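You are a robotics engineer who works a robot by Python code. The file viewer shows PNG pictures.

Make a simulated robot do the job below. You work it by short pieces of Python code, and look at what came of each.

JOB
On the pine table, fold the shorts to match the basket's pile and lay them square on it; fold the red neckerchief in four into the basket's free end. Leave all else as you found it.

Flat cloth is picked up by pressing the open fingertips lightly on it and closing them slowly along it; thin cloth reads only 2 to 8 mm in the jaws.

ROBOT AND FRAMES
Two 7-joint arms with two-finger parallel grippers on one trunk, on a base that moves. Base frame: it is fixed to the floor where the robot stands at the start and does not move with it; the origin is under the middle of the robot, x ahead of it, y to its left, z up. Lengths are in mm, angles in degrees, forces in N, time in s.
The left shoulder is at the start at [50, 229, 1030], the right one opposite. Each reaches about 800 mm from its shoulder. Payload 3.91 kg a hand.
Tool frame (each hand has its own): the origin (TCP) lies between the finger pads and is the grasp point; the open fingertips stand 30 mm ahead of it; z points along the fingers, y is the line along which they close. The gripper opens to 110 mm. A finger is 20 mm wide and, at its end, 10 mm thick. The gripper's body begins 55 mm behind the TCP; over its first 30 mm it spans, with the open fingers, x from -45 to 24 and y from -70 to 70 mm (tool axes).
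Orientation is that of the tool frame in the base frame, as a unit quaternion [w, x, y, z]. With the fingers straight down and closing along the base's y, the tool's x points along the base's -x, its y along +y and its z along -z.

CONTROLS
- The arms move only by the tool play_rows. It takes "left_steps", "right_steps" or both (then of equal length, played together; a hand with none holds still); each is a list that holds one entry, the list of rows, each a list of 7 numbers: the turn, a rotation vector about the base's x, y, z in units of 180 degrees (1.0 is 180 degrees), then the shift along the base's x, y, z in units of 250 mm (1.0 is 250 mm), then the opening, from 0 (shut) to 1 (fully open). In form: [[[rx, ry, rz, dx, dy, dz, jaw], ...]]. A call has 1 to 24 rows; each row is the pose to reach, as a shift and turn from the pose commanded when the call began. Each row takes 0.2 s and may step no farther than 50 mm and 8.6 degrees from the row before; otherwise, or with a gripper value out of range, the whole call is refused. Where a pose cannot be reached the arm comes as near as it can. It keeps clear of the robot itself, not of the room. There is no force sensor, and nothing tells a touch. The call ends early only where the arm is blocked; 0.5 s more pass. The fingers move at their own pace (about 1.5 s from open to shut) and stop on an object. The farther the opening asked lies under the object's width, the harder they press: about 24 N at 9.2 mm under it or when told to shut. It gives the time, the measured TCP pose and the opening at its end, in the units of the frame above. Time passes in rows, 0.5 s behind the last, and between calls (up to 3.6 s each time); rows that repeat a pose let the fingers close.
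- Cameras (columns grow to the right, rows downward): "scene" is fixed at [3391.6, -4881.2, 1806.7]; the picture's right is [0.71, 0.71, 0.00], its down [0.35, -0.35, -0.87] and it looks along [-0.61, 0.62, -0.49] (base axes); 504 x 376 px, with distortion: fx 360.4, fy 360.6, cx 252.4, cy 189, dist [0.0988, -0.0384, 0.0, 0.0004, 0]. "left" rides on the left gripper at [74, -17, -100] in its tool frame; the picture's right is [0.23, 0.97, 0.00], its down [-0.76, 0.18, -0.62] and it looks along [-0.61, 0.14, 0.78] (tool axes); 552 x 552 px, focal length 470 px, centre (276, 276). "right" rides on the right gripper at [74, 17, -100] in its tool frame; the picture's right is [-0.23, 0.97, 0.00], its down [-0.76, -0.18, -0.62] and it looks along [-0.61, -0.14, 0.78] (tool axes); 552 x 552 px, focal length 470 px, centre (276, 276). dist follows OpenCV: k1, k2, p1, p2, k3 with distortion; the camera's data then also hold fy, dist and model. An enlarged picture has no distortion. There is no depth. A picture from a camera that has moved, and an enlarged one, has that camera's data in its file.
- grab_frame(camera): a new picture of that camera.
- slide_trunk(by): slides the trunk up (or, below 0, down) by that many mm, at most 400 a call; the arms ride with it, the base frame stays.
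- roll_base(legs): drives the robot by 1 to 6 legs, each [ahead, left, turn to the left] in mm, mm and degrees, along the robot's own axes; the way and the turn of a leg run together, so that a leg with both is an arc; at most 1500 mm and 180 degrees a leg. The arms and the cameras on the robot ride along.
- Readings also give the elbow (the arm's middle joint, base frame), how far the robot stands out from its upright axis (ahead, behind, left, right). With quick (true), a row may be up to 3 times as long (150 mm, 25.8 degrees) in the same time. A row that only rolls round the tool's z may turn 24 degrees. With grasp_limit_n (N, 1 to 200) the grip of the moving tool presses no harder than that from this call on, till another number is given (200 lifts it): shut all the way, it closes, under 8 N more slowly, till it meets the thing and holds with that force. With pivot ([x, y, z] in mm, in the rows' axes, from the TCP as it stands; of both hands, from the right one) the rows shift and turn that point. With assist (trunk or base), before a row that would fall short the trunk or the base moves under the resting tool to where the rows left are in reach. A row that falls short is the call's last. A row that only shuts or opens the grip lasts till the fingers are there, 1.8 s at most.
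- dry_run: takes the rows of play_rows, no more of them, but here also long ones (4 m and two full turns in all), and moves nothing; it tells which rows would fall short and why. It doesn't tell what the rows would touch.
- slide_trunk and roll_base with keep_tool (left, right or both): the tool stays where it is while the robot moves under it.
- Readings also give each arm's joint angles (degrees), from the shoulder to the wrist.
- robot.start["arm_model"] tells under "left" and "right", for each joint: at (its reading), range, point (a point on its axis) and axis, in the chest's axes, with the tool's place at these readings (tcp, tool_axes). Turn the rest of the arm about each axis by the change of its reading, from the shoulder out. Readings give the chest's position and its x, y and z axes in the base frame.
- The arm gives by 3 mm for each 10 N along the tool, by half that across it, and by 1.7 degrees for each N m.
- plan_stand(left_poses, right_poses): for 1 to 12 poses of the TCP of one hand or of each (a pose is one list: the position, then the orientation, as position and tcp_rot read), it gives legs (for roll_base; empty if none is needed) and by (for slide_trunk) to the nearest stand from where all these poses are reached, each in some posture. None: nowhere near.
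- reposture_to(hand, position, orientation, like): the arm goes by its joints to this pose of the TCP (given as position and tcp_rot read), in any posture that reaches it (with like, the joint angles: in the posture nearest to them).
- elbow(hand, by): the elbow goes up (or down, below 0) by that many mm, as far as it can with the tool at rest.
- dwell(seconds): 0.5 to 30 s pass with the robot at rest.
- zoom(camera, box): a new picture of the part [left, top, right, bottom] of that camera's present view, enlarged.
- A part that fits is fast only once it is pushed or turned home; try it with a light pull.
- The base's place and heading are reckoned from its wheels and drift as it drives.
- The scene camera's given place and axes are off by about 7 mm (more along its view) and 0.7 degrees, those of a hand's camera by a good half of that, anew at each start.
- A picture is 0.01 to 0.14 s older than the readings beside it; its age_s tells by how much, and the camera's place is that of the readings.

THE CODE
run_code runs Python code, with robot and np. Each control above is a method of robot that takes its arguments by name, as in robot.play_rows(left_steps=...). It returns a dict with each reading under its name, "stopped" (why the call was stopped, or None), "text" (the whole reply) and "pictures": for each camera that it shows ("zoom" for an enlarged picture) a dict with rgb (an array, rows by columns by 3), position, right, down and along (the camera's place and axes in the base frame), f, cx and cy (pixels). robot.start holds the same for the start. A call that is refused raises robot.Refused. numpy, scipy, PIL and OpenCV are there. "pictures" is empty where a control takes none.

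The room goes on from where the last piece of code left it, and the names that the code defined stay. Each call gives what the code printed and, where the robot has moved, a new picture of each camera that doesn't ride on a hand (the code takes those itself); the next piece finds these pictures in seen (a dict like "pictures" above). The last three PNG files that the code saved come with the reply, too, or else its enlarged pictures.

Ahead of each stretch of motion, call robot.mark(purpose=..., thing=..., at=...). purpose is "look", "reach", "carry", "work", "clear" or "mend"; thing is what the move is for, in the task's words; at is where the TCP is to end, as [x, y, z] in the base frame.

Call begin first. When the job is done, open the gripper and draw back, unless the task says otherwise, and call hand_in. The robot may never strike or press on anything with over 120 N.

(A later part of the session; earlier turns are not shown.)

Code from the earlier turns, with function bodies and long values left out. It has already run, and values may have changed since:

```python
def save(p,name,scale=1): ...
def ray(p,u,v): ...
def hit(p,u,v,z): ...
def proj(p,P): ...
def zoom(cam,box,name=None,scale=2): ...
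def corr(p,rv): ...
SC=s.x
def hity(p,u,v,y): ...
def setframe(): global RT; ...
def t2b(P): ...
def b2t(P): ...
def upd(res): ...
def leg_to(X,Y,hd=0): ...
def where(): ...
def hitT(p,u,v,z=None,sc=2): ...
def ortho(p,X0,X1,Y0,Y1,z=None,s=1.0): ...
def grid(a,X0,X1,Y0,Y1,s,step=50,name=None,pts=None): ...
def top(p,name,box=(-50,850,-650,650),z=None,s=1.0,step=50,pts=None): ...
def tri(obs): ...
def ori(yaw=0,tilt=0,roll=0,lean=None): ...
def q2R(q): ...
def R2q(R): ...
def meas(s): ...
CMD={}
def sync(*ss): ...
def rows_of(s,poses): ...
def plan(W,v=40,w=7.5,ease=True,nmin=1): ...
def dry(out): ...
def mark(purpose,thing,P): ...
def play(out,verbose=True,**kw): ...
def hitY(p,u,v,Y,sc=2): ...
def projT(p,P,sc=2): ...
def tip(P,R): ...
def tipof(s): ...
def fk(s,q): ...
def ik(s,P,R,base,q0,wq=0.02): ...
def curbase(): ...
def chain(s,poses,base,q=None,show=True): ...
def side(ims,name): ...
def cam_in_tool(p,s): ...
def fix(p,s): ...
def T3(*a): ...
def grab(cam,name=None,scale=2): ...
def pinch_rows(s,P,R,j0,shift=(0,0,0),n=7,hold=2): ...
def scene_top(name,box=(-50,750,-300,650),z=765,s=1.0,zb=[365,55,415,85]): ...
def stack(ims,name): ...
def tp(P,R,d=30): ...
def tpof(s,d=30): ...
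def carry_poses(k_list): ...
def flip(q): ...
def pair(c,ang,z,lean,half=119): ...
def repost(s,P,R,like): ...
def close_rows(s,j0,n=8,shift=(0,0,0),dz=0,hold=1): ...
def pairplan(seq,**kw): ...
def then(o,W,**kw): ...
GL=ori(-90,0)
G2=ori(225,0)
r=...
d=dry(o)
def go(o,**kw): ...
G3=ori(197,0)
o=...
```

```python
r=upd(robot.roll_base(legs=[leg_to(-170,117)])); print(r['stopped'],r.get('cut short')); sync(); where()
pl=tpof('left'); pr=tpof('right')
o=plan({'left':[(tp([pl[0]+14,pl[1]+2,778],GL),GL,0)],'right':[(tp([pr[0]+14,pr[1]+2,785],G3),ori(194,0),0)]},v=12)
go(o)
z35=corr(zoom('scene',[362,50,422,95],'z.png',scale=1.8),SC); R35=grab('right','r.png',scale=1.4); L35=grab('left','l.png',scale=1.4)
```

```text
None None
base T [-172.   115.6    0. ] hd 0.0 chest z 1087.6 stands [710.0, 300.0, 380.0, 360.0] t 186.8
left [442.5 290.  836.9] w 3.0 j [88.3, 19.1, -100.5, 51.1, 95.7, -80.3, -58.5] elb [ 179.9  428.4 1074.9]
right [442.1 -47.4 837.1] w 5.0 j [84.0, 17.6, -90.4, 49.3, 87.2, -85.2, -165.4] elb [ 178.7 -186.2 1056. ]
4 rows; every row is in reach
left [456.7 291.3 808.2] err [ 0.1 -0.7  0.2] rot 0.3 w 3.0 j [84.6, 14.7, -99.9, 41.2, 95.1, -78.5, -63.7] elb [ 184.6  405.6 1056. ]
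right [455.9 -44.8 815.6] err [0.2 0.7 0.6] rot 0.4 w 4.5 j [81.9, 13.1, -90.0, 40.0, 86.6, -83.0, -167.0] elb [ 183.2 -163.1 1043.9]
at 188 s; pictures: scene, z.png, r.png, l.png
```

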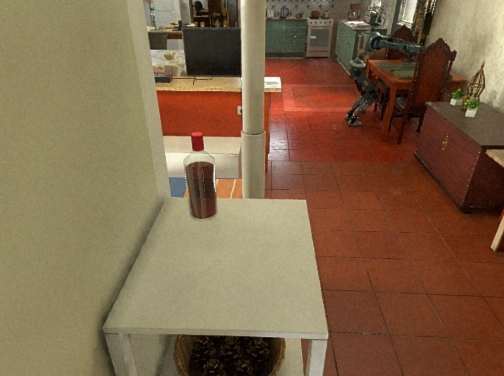

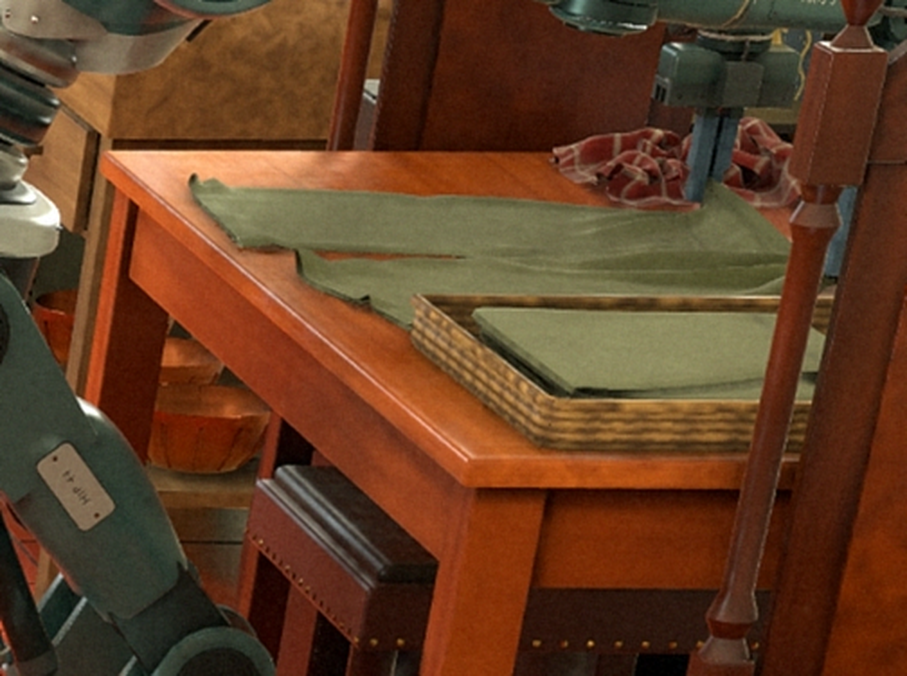

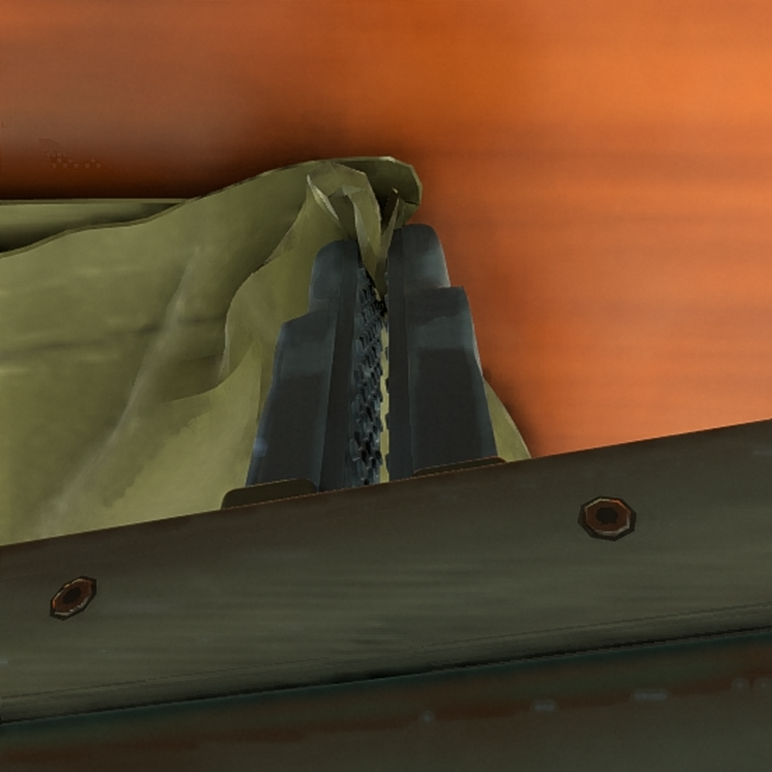

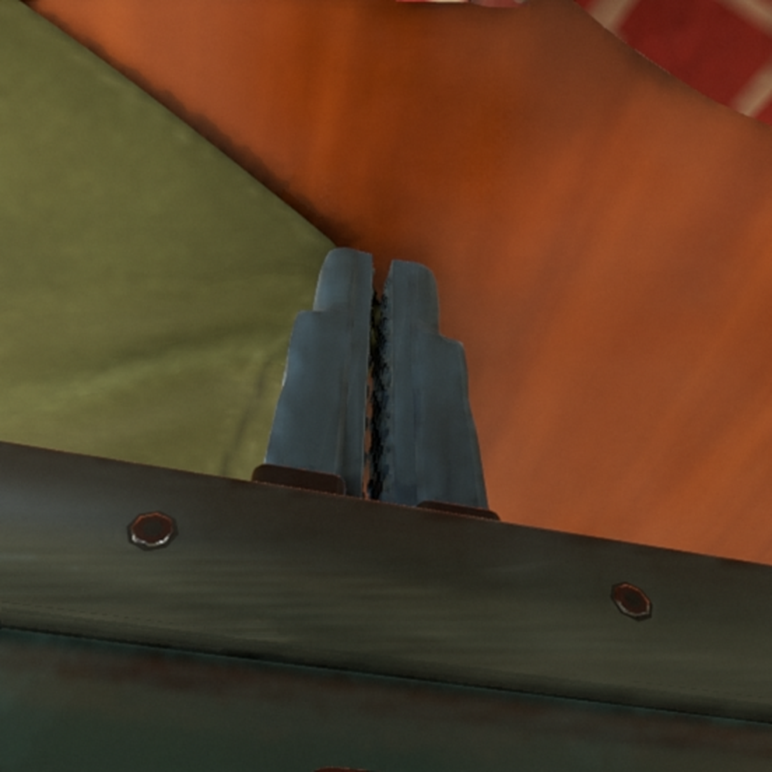

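```python
P,R=CMD['right']
o={'right':[(P+[-1,0,1],R,0.2),(P+[-2,0,3],R,0.4),(P+[-4,0,8],R,0.5)]}
o=then(o,{'right':[(P+[-12,0,70],R,0.7),([440,-20,1040],ori(180,-8),1.0)]},v=[25,40])
go(o)
R36=grab('right','r.png',scale=1.6); top(R36,'t.png',box=(-30,560,-260,330),z=766,s=1.5)
```

```text
11 rows; every row is in reach
right [ 439.9  -19.6 1040.8] err [-0.1  0.4  0.8] rot 0.2 w 110.0 j [102.1, 17.2, -84.0, 54.8, 89.1, -98.2, -142.4] elb [ 174.2 -184.9 1152.8]
at 190 s; pictures: scene, r.png, t.png
```

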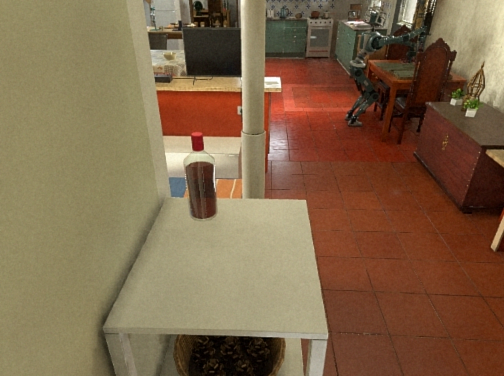

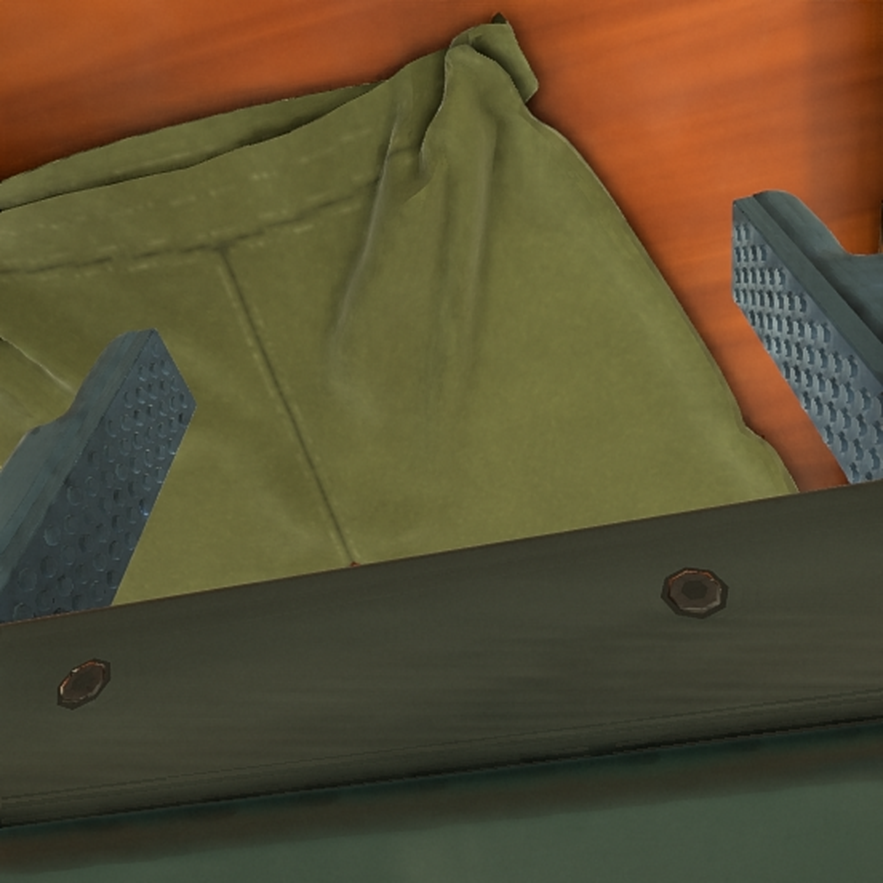

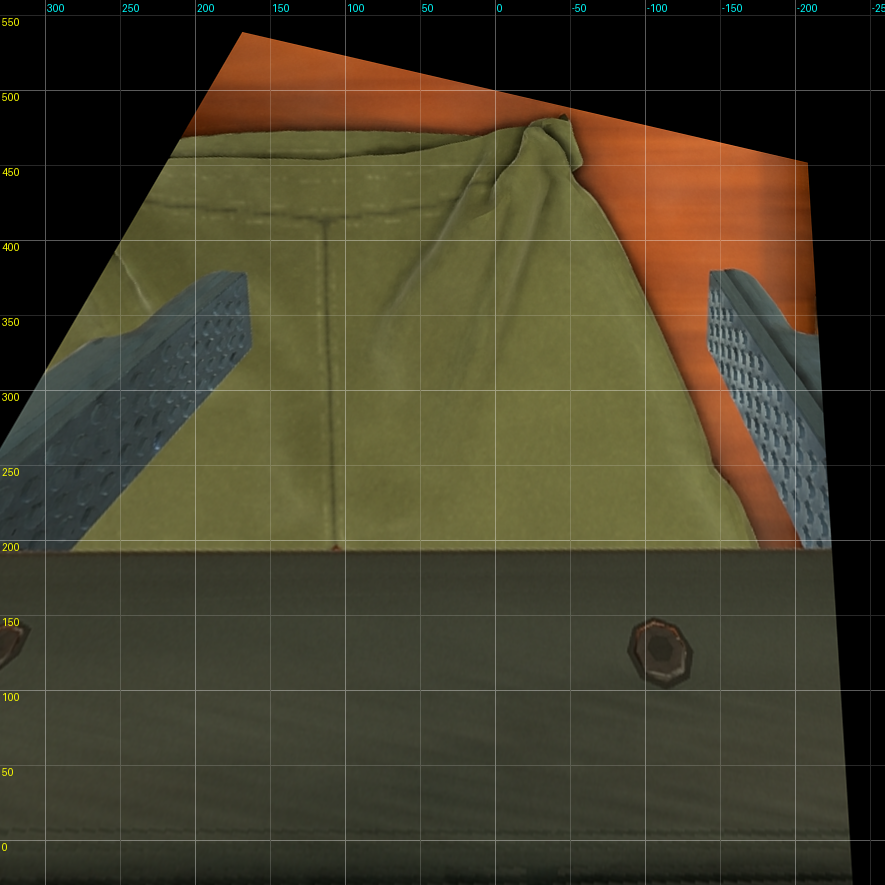

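```python
a=zoom('right',[230,0,380,150],'z.png',scale=1.4)
GR=ori(90,0)
o=plan({'right':[([445,-50,960],ori(135,0),0.7),(tp([455,-55,830],GR),GR,0.55)]},w=8.2)
go(o)
R37=grab('right','r.png',scale=1.6)
```

```text
13 rows; every row is in reach
right [455.1 -54.8 859.8] err [ 0.1  0.2 -0.2] rot 0.3 w 61.0 j [85.8, 16.0, -88.6, 44.4, 86.8, -87.5, -61.7] elb [ 182.8 -177.9 1064.8]
at 194 s; pictures: scene, z.png, r.png
```

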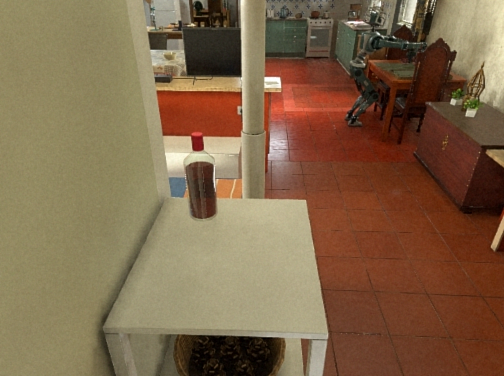

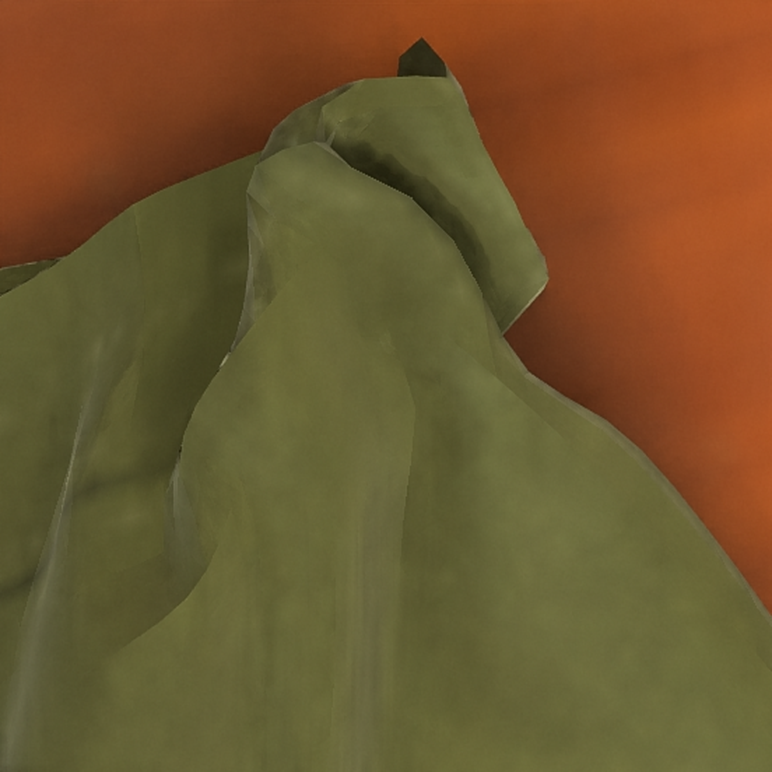

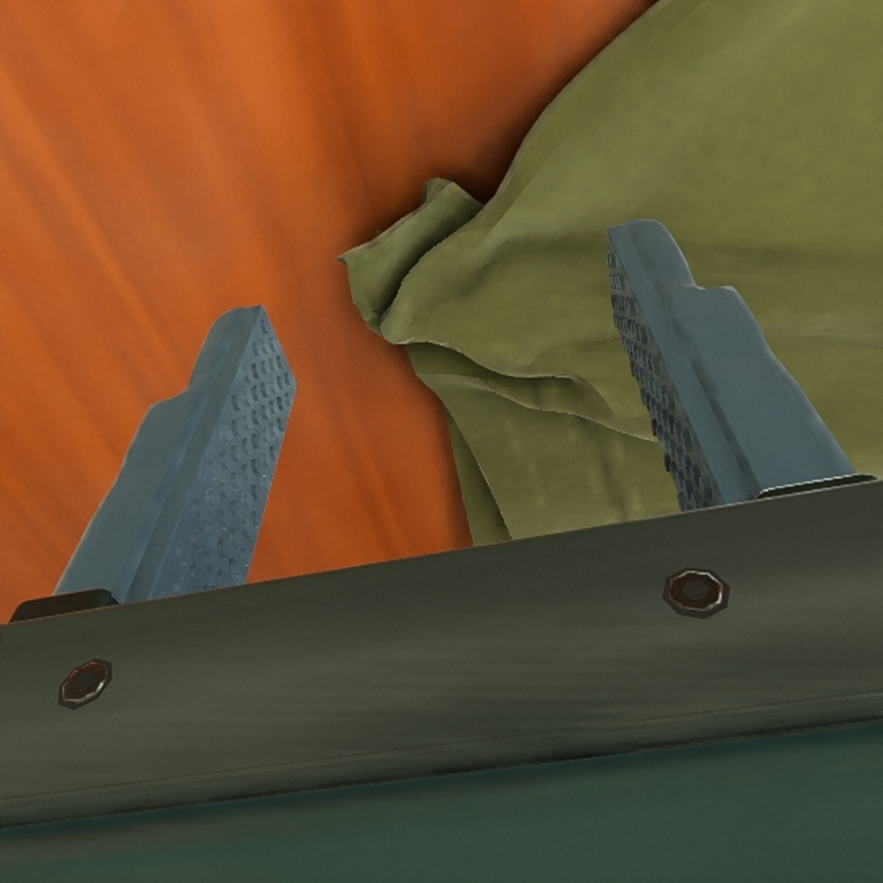

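```python
def tri16(obs,sc=1.6): return tri([(p,u*2/sc,v*2/sc) for p,u,v in obs])
for n,a,b in[('tab near',(538,90),(432,179)),('tab far',(510,24),(346,256)),('tip',(499,12),(337,259)),('neck',(456,45),(388,338)),('tab/body',(525,103),(484,205))]:
    print(n,tri16([(R36,*a),(R37,*b)]))
```

```text
tab near (array([453.5, -59.4, 773.7]), [3.5, 3.5])
tab far (array([480.1, -50.3, 783.7]), [1.0, 1.0])
tip (array([485. , -46.7, 775.2]), [0.6, 0.6])
neck (array([476.9, -26. , 784. ]), [0.2, 0.2])
tab/body (array([445.7, -51.2, 771.6]), [0.3, 0.3])
at 194 s; pictures: none, as the robot has not moved
```

```python
GR=ori(12,0)
o=plan({'right':[(tp([469,-58,815],GR),ori(30,0),0.35),(tp([470,-59,795],GR),GR,0.3),(tp([470,-59,768],GR),GR,0.3)]},v=[30,20,12],w=8.2)
go(o); R38=grab('right','r0.png',scale=1.3)
play({'right':close_rows('right',0.3,n=4,shift=(-2.5,12,0),hold=1)})
o=plan({'right':[(tp([466,-50,790],GR),ori(30,0),0),(tp([464,-56,797],GR),ori(110,0),0),(tp([462,-68,795],GR),ori(190,0),0)]},w=8.3)
go(o); R39=grab('right','r.png',scale=1.6)
```

```text
13 rows; every row is in reach
right [470.8 -58.9 801. ] err [0.8 0.1 3. ] rot 0.1 w 33.0 j [80.4, 8.8, -89.2, 28.2, 86.1, -81.3, 7.7] elb [ 185.  -139.6 1037. ]
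right [468.1 -47.  801. ] err [0.6 0.  3. ] rot 0.5 w 3.2 j [80.3, 8.7, -89.1, 30.4, 85.5, -81.2, 10.2] elb [ 185.  -139.6 1037. ]
23 rows; every row is in reach
right [462.3 -67.6 825.2] err [0.3 0.4 0.2] rot 0.3 w 2.2 j [82.0, 14.9, -87.7, 39.3, 85.1, -83.9, -165.8] elb [ 182.  -173.1 1046.8]
at 203 s; pictures: scene, r0.png, r.png
```

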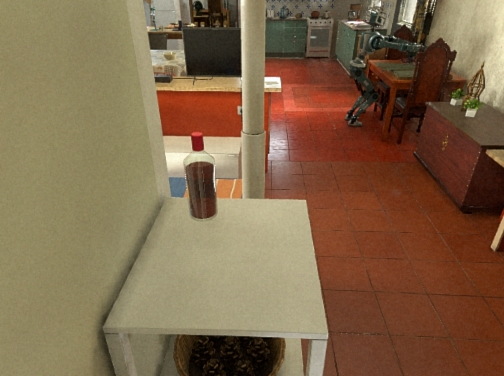

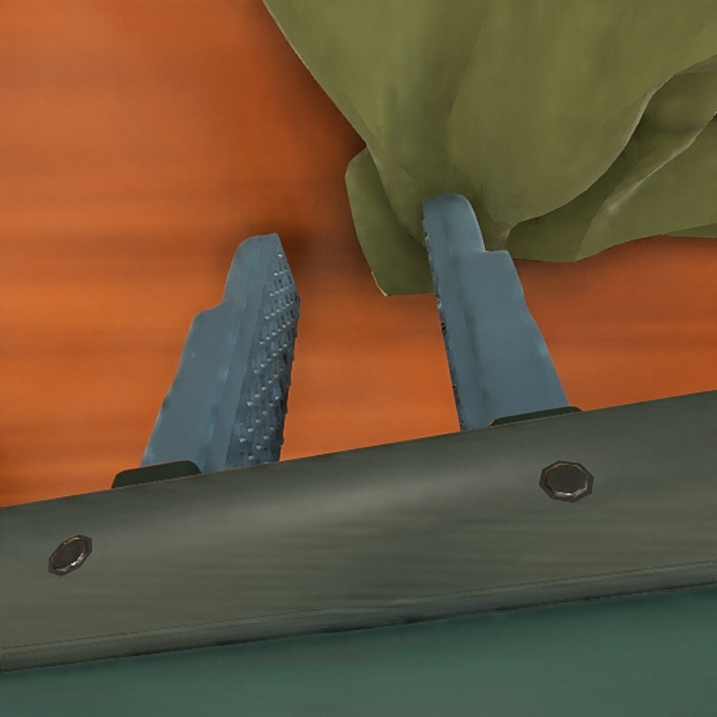

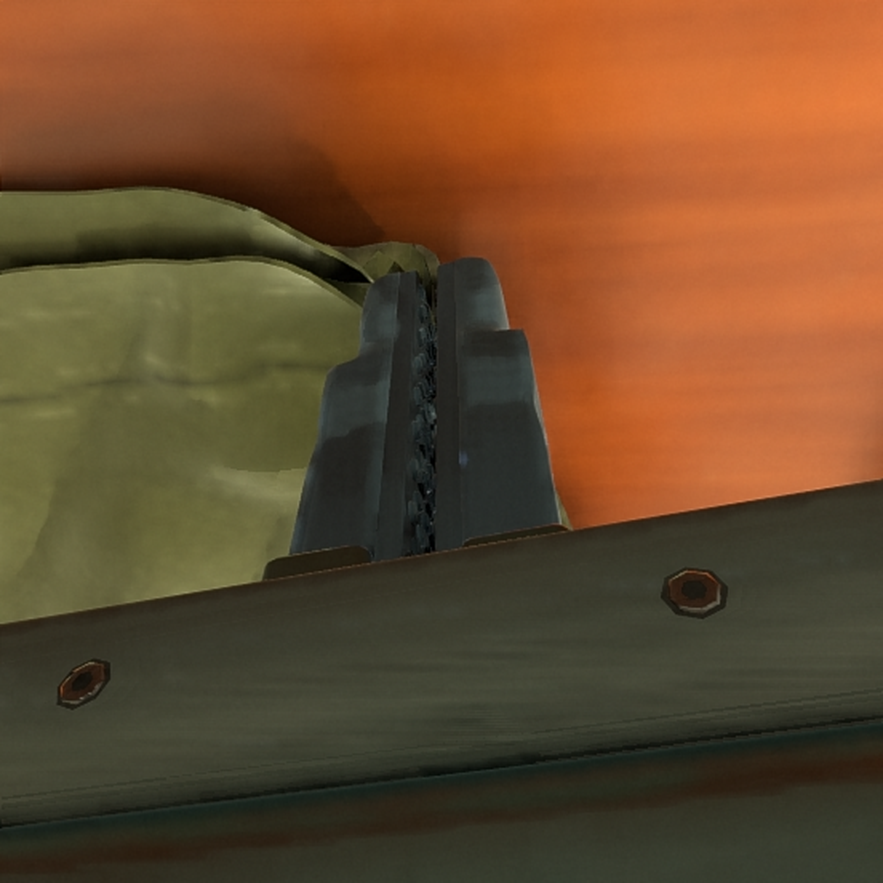

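```python
GR=ori(188,0)
go(plan({'right':[(tp([463,-86,780],GR),GR,0)]},v=10))
o={s:[(CMD[s][0]+[dx*k,0,k],CMD[s][1],j) for k,j in((1,0.15),(2,0.3),(5,0.4))] for s,dx in(('left',1),('right',0))}
o=then(o,{'left':[(CMD['left'][0]+[0,0,70],ori(-90,0),0.6),([330,300,1080],ori(-15,0),1.0)],'right':[(CMD['right'][0]+[-5,0,70],GR,0.6),([300,-20,1060],ori(180,-4),1.0)]},v=[25,40],w=8.2)
go(o)
R40=grab('right'); 
mark('reach','shorts',[440,300,800])
r=upd(robot.roll_base(legs=[leg_to(-262,255)])); print(r['stopped'],r.get('cut short')); sync(); where()
R41=grab('right'); L41=grab('left')
bx=(-50,530,-230,480)
side([top(R40,None,box=bx,z=766,s=0.9),top(R41,None,box=bx,z=766,s=0.9)],'t.png'); top(L41,'t2.png',box=(200,650,50,650),z=766,s=1.2)
zoom('scene',[362,52,417,93],'z.png',scale=1.8)
```

```text
4 rows; every row is in reach
right [463.  -83.3 810.4] err [-0.   2.7  0.4] rot 0.9 w 2.5 j [80.5, 15.8, -87.3, 37.6, 84.9, -82.6, -166.7] elb [ 179.2 -177.1 1040.3]
16 rows; every row is in reach
left [ 330.4  300.1 1080.7] err [0.4 0.1 0.7] rot 0.2 w 108.2 j [116.0, 34.6, -95.9, 81.6, 110.1, -101.9, 33.4] elb [ 121.3  505.7 1202. ]
right [ 300.4  -20.1 1060.3] err [ 0.4 -0.1  0.3] rot 0.2 w 108.2 j [107.0, 33.5, -83.4, 93.3, 101.7, -103.1, -118.4] elb [ 136.3 -266.3 1168. ]
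None None
base T [-257.8  256.3    0. ] hd -0.4 chest z 1087.2 stands [560.0, 300.0, 450.0, 450.0] t 209.9
left [ 241.8  438.8 1080.3] w 108.2 j [116.0, 34.5, -95.9, 81.6, 110.2, -101.8, 33.2] elb [  33.4  644.9 1201.9]
right [ 211.1  119.  1059.8] w 108.2 j [106.9, 33.5, -83.4, 93.2, 101.7, -103.1, -118.5] elb [  46.  -126.4 1168. ]
at 210 s; pictures: scene, t.png, t2.png, z.png
```

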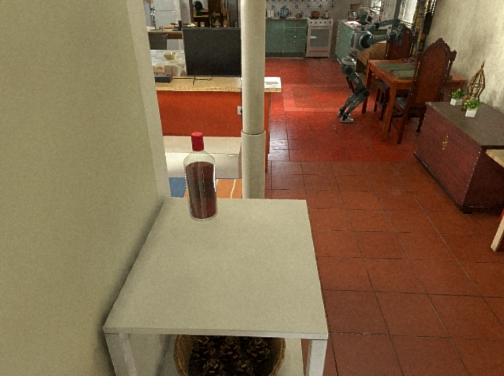

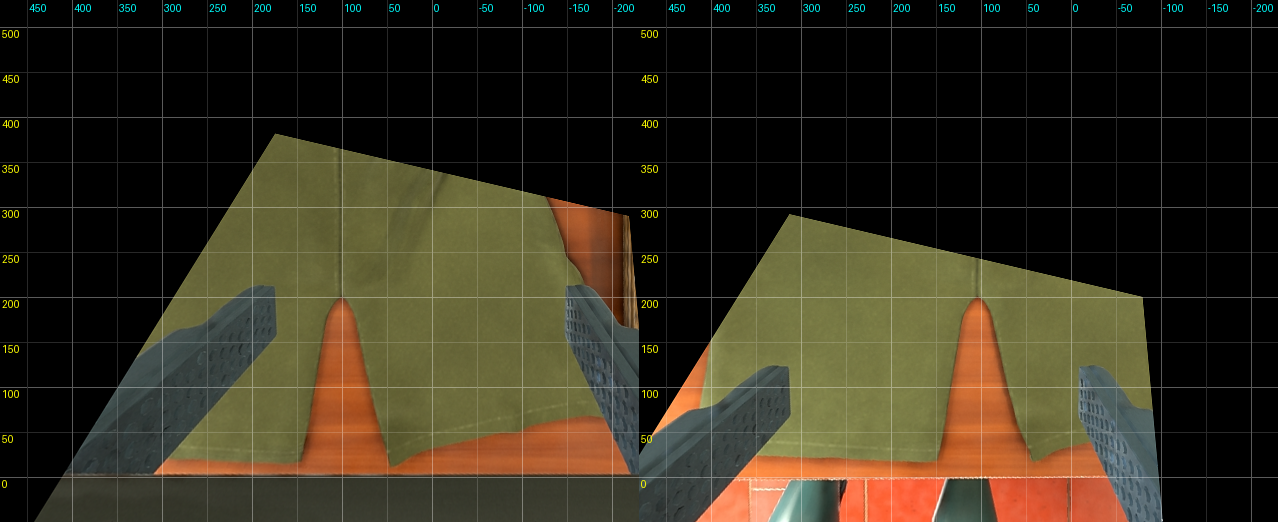

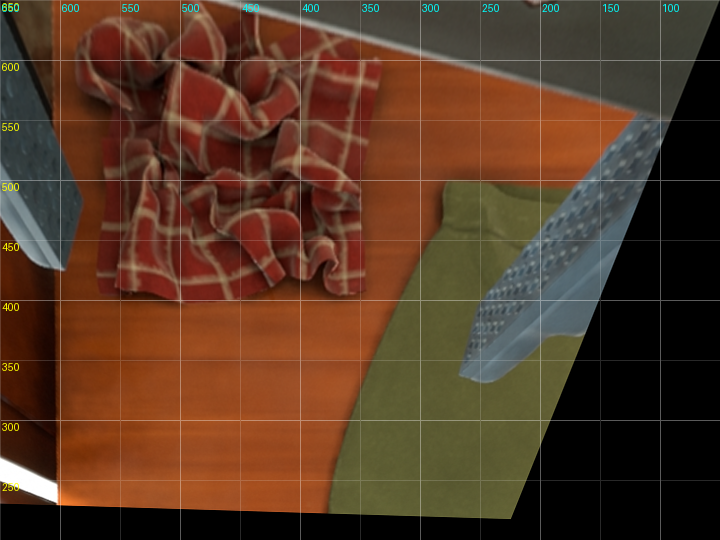

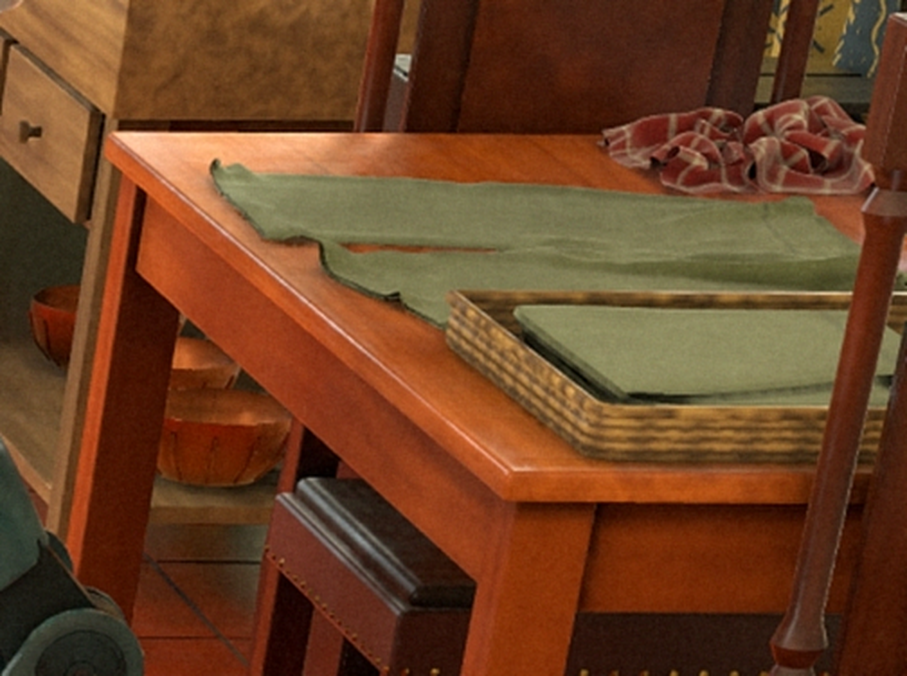

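```python
GR=ori(30,0)
o=plan({'right':[([130,-60,1040],ori(100,0),0.6),([60,-150,985],ori(30,0),0.0)],'left':[([300,380,1020],ori(-10,10),0.8),([360,330,960],ori(0,20),0.7)]},w=8.3)
mark('work','shorts',tp([55,-178,764],GR))
go(o)
R42=grab('right','r.png',scale=1.6); top(R42,'t.png',box=(-20,520,-260,160),z=766,s=1.4)
```

```text
20 rows; every row is in reach
right [  60.5 -149.3  985.3] err [0.5 0.7 0.3] rot 0.2 w 0.0 j [106.0, 90.8, -88.0, 120.7, 99.3, -105.4, 0.7] elb [-196.6 -281.3 1092. ]
left [359.5 330.3 960.2] err [-0.5  0.3  0.2] rot 0.1 w 77.2 j [102.8, 15.5, -102.2, 67.6, 88.7, -74.5, 53.3] elb [  90.1  549.7 1150.1]
at 215 s; pictures: scene, r.png, t.png
```

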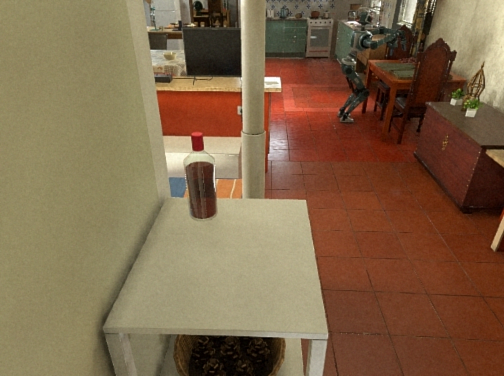

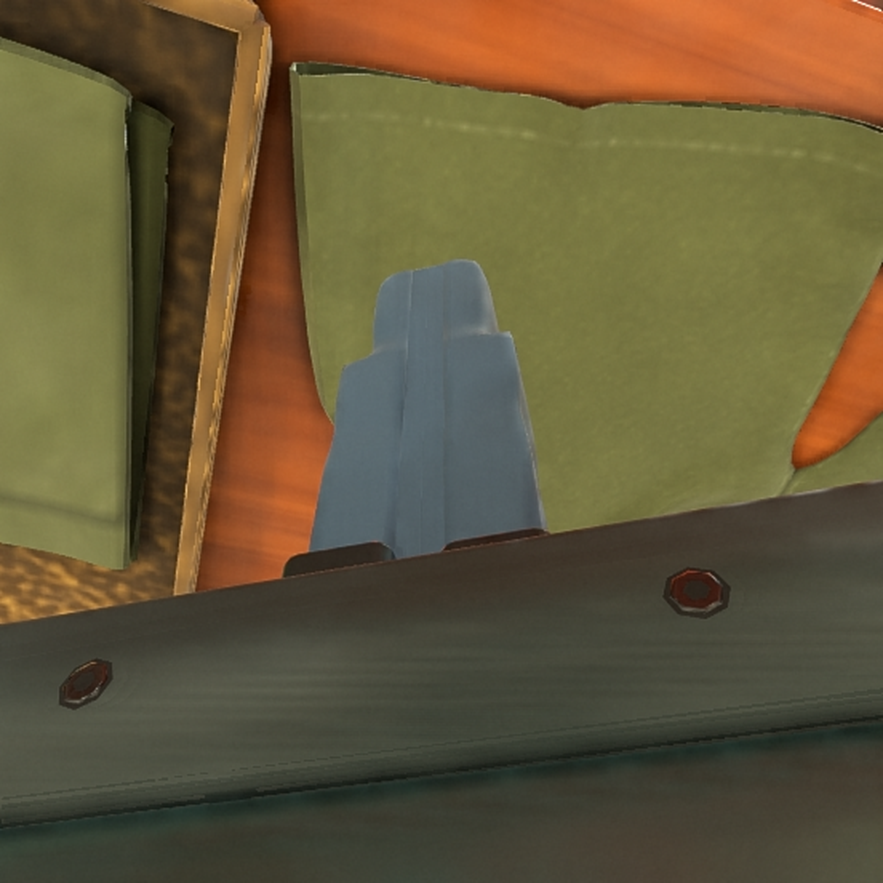

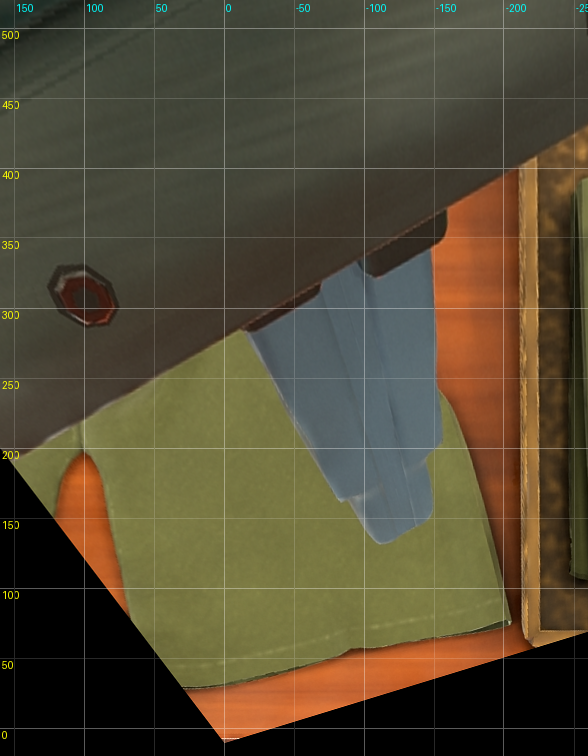

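```python
GR=ori(75,0)
o=plan({'right':[(tp([100,-172,830],GR),GR,0),(tp([102,-176,778],GR),GR,0),(tp([102,-176,764],GR),GR,0)]},v=[40,25,10],w=8.3)
go(o); print(tpof('right'))
o=plan({'right':[(tp([54,-181,764],GR),GR,0)]},v=10)
o=then(o,{'right':[(tp([54,-181,800],GR),GR,0.1),([70,-110,930],ori(50,0),0.6),([120,-40,1040],ori(5,0),1.0)]},v=[20,40,40],w=8.2)
go(o)
R43=grab('right','r.png',scale=1.4); top(R43,'t.png',box=(-20,520,-260,260),z=766,s=1.3); zoom('scene',[362,52,417,93],'z.png',scale=1.6)
```

```text
10 rows; every row is in reach
right [ 102.7 -175.4  794.5] err [0.7 0.6 0.5] rot 0.3 w 0.0 j [82.8, 84.8, -101.7, 108.8, 83.1, -72.2, -50.2] elb [-165.6 -278.  1077. ]
[ 102.8 -175.3  764.5]
18 rows; every row is in reach
right [ 121.1  -39.3 1040.6] err [1.1 0.7 0.6] rot 0.3 w 109.8 j [106.1, 65.7, -81.2, 113.6, 106.0, -108.7, 45.7] elb [ -72.8 -245.4 1130. ]
at 221 s; pictures: scene, r.png, t.png, z.png
```

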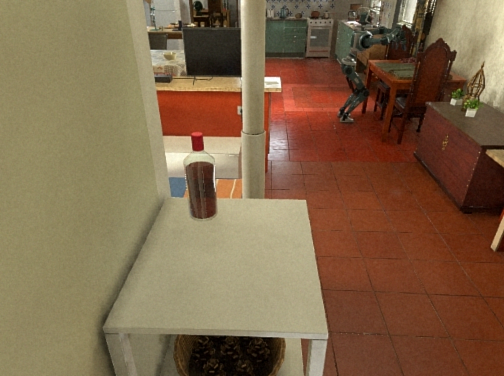

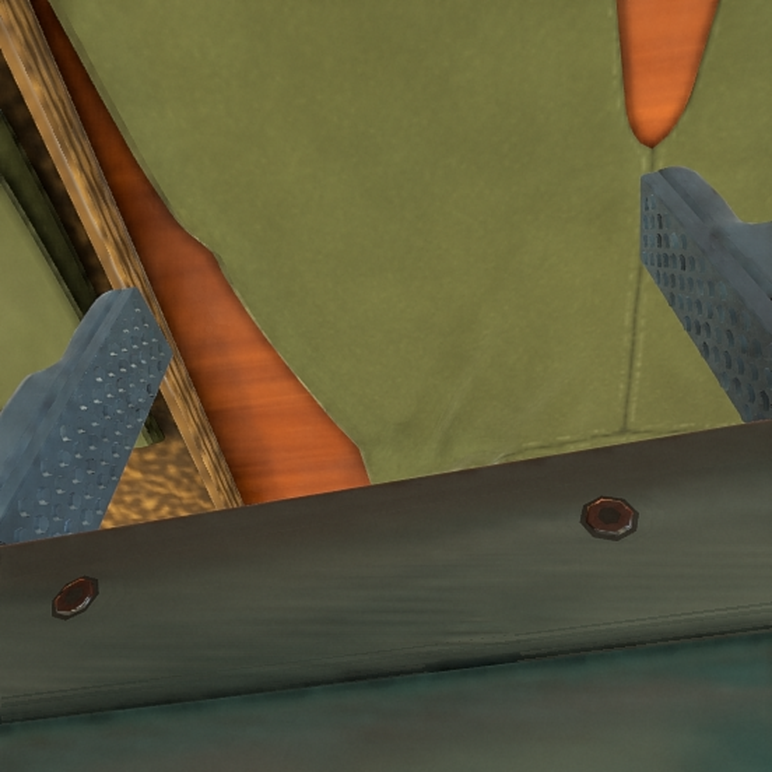

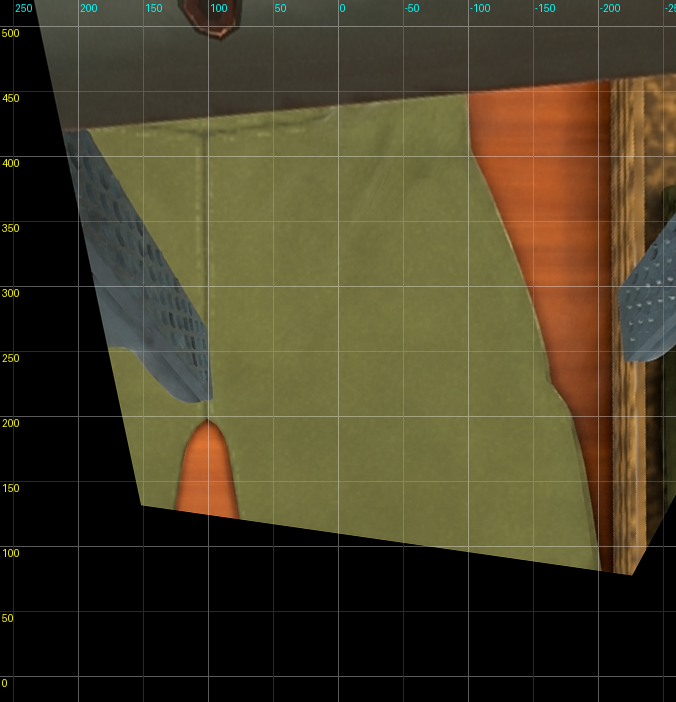

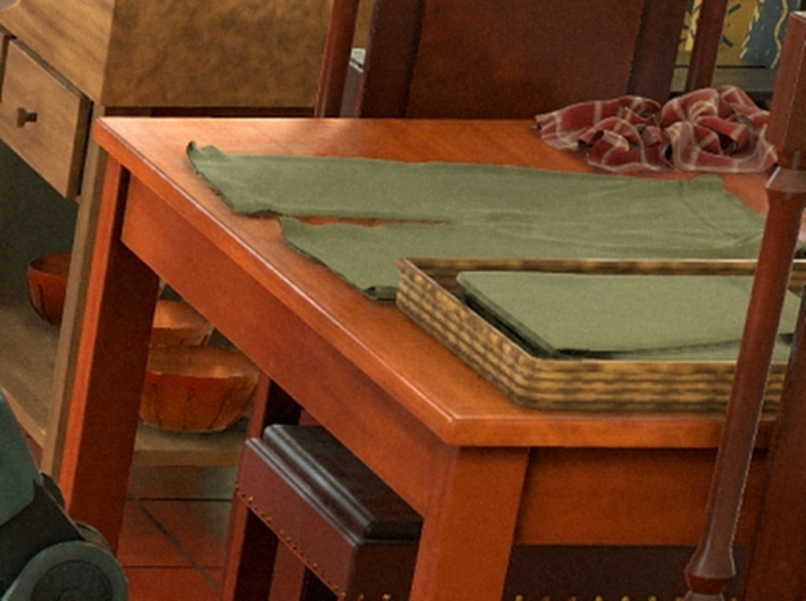

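```python
GL=ori(0,33); GR=ori(0,0)
o=plan({'left':[([400,300,900],ori(0,28),0.55),(tip([455,275,815],GL),GL,0.45)],'right':[([60,250,930],GR,0.7),(tp([38,392,820],GR),GR,0.45)]},v=42)
mark('reach','shorts',tp([38,392,763],GR))
go(o)
L44=grab('left','l.png',scale=1.5); R44=grab('right','r.png',scale=1.5)
side([top(L44,None,box=(400,560,200,360),z=766,s=3,step=25),top(R44,None,box=(-20,140,310,470),z=766,s=3,step=25)],'t.png')
```

```text
13 rows; left hand would fall short: row 13 (row 13: the arm would meet the other arm; short by 10.0 mm and 1.0 degrees; another posture of the arm reaches the last pose; with assist the robot looks for a place from which the rows are in reach)
right hand would fall short: row 13 (row 13: the arm would meet the other arm; short by 10.0 mm and 0.0 degrees; another posture of the arm reaches the last pose; with assist the robot looks for a place from which the rows are in reach)
Traceback (most recent call last):
  File "code67", line 5, in <module>
    go(o)
    ~~^^^
  File "code58", line 4, in go
    if 'every row' not in d['text']: raise SystemExit('not in reach')
                                     ^^^^^^^^^^^^^^^^^^^^^^^^^^^^^^^^
SystemExit: not in reach
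at 221 s; pictures: scene
```

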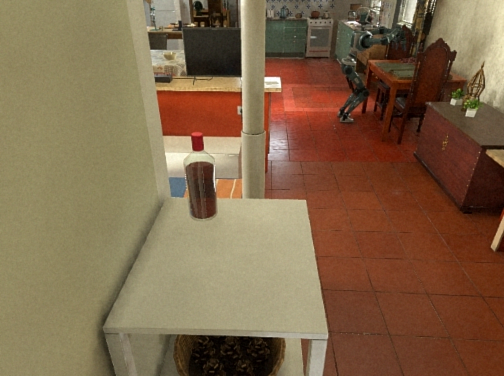

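```python
def test(tl,el=None):
    GL=ori(0,tl)
    o=plan({'left':[([400,300,900],ori(0,28),0.55),(tip([450,280,830],GL),GL,0.45),(tip([455,275,800],GL),GL,0.45),(tip([455,275,760],GL),GL,0.45),(tip([455,265,810],GL),GL,0),(tip([455,235,880],GL),GL,0)],
        'right':[([70,200,900],GR,0.7),(tp([42,340,815],GR),GR,0.45),(tp([38,388,798],GR),GR,0.45),(tp([38,388,762],GR),GR,0.45),(tp([38,360,850],GR),GR,0),(tp([38,270,990],GR),GR,0)]},v=42)
    dry(o)
test(33); test(42)
```

```text
22 rows; left hand would fall short: row 14, 15 (row 14: the arm would meet the other arm; short by 5.0 mm and 0.0 degrees; another posture of the arm reaches the last pose; with assist the robot looks for a place from which the rows are in reach)
right hand would fall short: row 16, 17, 18, 19, 20, 21 (row 16: the arm would meet the other arm; short by 30.0 mm and 0.0 degrees; another posture of the arm reaches the last pose; with assist the robot looks for a place from which the rows are in reach)
22 rows; every row is in reach
at 221 s; pictures: scene
```

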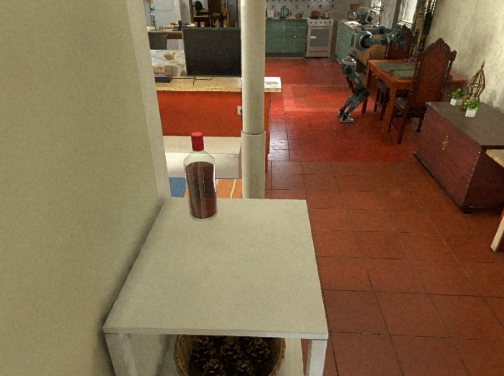

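```python
GL=ori(0,42)
o=plan({'left':[([400,300,900],ori(0,30),0.55),(tip([450,280,830],GL),GL,0.45),(tip([452,275,802],GL),GL,0.45)],
        'right':[([70,200,900],GR,0.7),(tp([42,340,822],GR),GR,0.45),(tp([38,388,802],GR),GR,0.45)]},v=[42,36,24])
go(o)
L44=grab('left','l.png',scale=1.5); R44=grab('right','r.png',scale=1.5)
side([top(L44,None,box=(400,560,200,360),z=766,s=3,step=25),top(R44,None,box=(-20,140,310,470),z=766,s=3,step=25)],'t.png')
```

```text
15 rows; every row is in reach
left [438.9 276.1 831.3] err [-0.5  1.1  0.3] rot 0.2 w 50.0 j [86.7, 0.6, -111.4, 48.2, 61.4, -48.2, 68.1] elb [ 101.3  470.6 1062. ]
right [ 38.5 388.2 832.3] err [0.5 0.2 0.3] rot 0.3 w 50.0 j [84.8, -8.6, -97.6, 95.1, 84.2, -83.5, 104.2] elb [  91.7   93.5 1057. ]
at 225 s; pictures: scene, l.png, r.png, t.png
```

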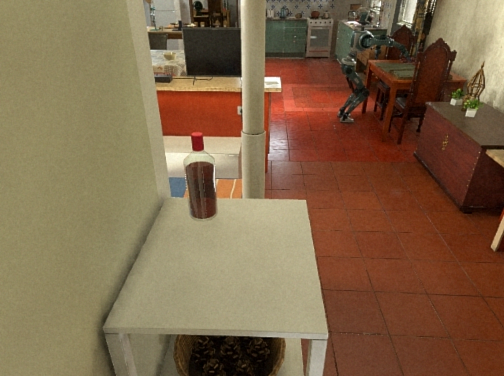

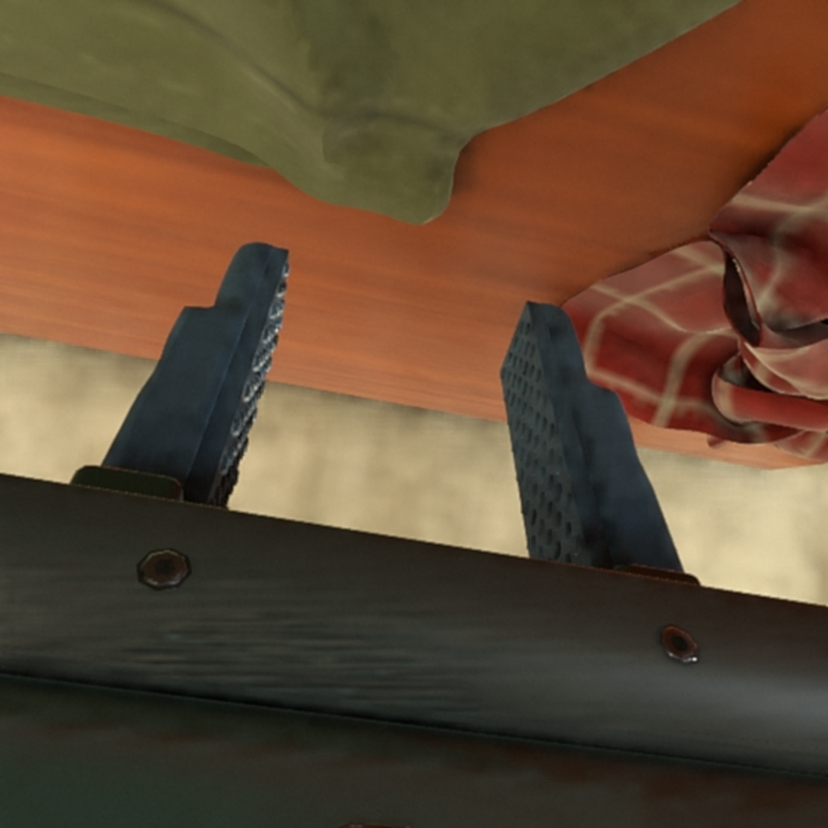

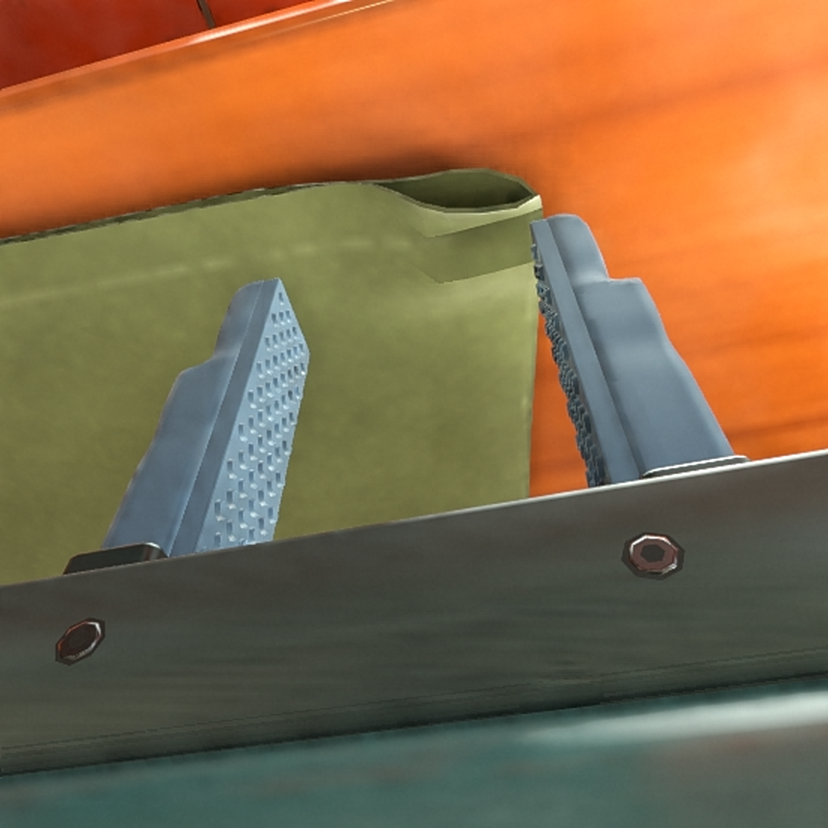

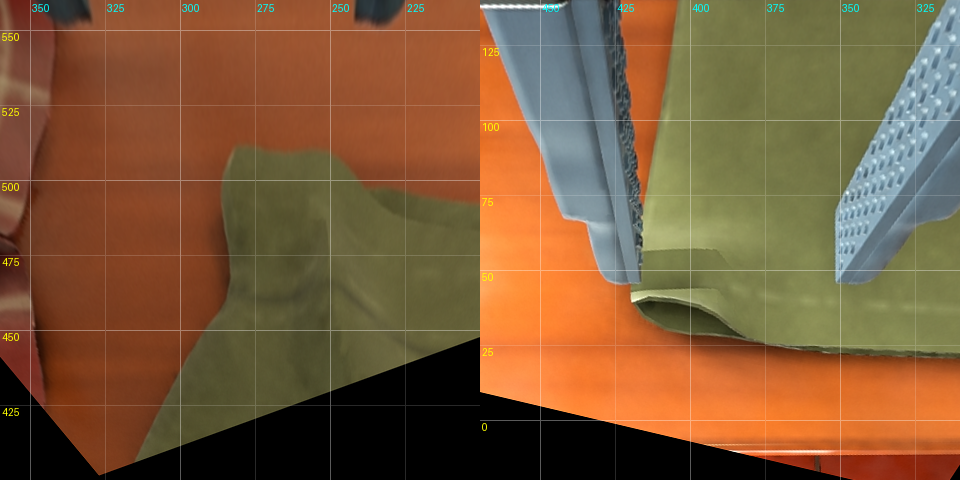

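```python
o=plan({'left':[(tip([466,269,778],GL),GL,0.38),(tip([467,269,760.5],GL),GL,0.38)],'right':[(tp([47,397,780],GR),GR,0.38),(tp([47,398,761.5],GR),GR,0.38)]},v=[16,9])
go(o); print(tipof('left'),tpof('right'))
play({s:close_rows(s,0.38,n=6,shift=(0,-17,0),hold=1) for s in('left','right')})
mark('work','shorts',tp([47,-160,778],GR))
o=plan({'left':[(tip([467,246,795],GL),GL,0),(tip([467,228,830],GL),GL,0),(tip([467,208,858],GL),GL,0)],'right':[(tp([47,362,820],GR),GR,0),(tp([47,310,910],GR),GR,0),(tp([47,245,975],GR),GR,0)]},v=[22,32,32])
go(o)
zoom('scene',[352,25,432,85],'z.png',scale=1.7); R45=grab('right','r.png',scale=1.3); L45=grab('left','l.png',scale=1.3)
```

```text
5 rows; left hand would fall short: row 4, 5 (row 4: the arm would meet the other arm; short by 5.0 mm and 0.0 degrees; the last pose is in reach with the trunk moved by -50.0 mm; with assist the robot looks for a place from which the rows are in reach)
Traceback (most recent call last):
  File "code70", line 3, in <module>
    go(o); print(tipof('left'),tpof('right'))
    ~~^^^
  File "code58", line 4, in go
    if 'every row' not in d['text']: raise SystemExit('not in reach')
                                     ^^^^^^^^^^^^^^^^^^^^^^^^^^^^^^^^
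SystemExit: not in reach
at 225 s; pictures: scene
```

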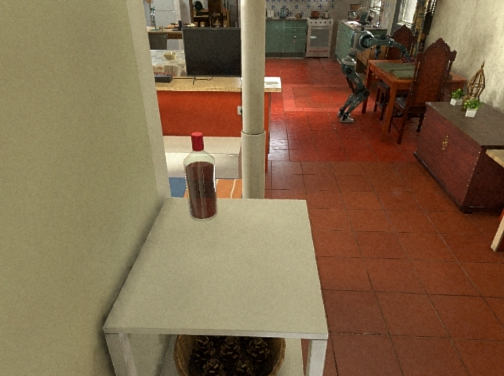

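```python
def seqs(tl,tr):
    GL=ori(0,tl); GR=ori(0,tr)
    A={'left':[(tip([466,269,778],GL),GL,0.38),(tip([467,269,760.5],GL),GL,0.38)],'right':[(tip([45,397,780],GR),GR,0.38),(tip([45,398,761.5],GR),GR,0.38)]}
    B={'left':[(tip([467,246,795],GL),GL,0),(tip([467,228,830],GL),GL,0),(tip([467,208,858],GL),GL,0)],'right':[(tip([45,358,815],GR),GR,0),(tip([45,305,905],GR),GR,0),(tip([45,245,975],GR),GR,0)]}
    return GL,GR,A,B
for tl,tr in((46,0),(46,6),(48,8),(44,8)):
    GL,GR,A,B=seqs(tl,tr)
    o=then(plan(A,v=[16,9]),{'left':[(tip([467,252,760.5],GL),GL,0)],'right':[(tip([45,381,761.5],GR),GR,0)]},v=10)
    o=then(o,B,v=[22,32,32]); print(tl,tr,end=' '); d=dry(o)
    if 'every row' in d['text']: break
```

```text
46 0 18 rows; right hand would fall short: row 9, 10, 11, 12, 13, 14 (row 9: the arm would meet the other arm; short by 4.0 mm and 0.0 degrees; another posture of the arm reaches the last pose; with assist the robot looks for a place from which the rows are in reach)
46 6 18 rows; right hand would fall short: row 10, 11, 12 (row 10: the arm would meet the other arm; short by 14.0 mm and 0.0 degrees; another posture of the arm reaches the last pose; with assist the robot looks for a place from which the rows are in reach)
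48 8 18 rows; every row is in reach
at 225 s; pictures: scene
```

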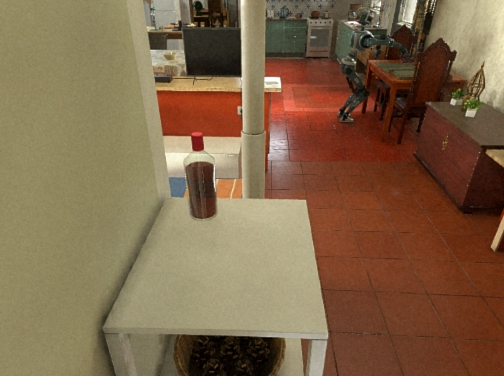

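```python
go(plan(A,v=[16,9])); print(tipof('left'),tipof('right'))
play({s:close_rows(s,0.38,n=6,shift=(0,-17,0),hold=1) for s in('left','right')})
mark('work','shorts',tp([47,-160,778],GR))
go(plan(B,v=[22,32,32]))
zoom('scene',[352,25,432,85],'z.png',scale=1.7); R45=grab('right','r.png',scale=1.3); L45=grab('left','l.png',scale=1.3)
```

```text
5 rows; every row is in reach
left [451.5 268.1 791.3] err [ 0.1 -0.9  3.3] rot 0.5 w 41.5 j [81.1, -4.4, -116.9, 39.6, 52.4, -40.1, 76.9] elb [  94.1  444.5 1030.9]
right [ 50.4 398.3 794.3] err [-0.3  0.3  1.7] rot 0.4 w 39.5 j [83.8, -12.4, -104.4, 92.5, 75.3, -80.0, 107.9] elb [  86.3  112.7 1050. ]
[467.3 268.1 763.9] [ 44.8 398.1 763.2]
left [451.2 253.8 791.5] err [-0.2  1.8  3.5] rot 0.4 w 5.5 j [81.1, -8.1, -120.0, 35.3, 56.7, -39.5, 76.0] elb [  90.9  425.2 1031.1]
right [ 51.  381.7 794.4] err [0.3 0.7 1.8] rot 0.3 w 7.0 j [84.1, -9.2, -104.7, 96.5, 74.4, -79.6, 108.7] elb [  91.1   97.1 1052. ]
10 rows; every row is in reach
left [450.6 208.8 885.4] err [-0.8  0.8 -0.1] rot 0.1 w 4.8 j [89.9, -11.7, -114.2, 36.1, 64.3, -48.2, 68.6] elb [  91.1  405.4 1079. ]
right [  51.1  244.7 1006.5] err [ 0.4 -0.3  0.4] rot 0.3 w 3.2 j [103.8, 17.9, -80.3, 120.9, 100.4, -97.0, 103.7] elb [  80.7  -48.9 1162. ]
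at 232 s; pictures: scene, z.png, r.png, l.png
```

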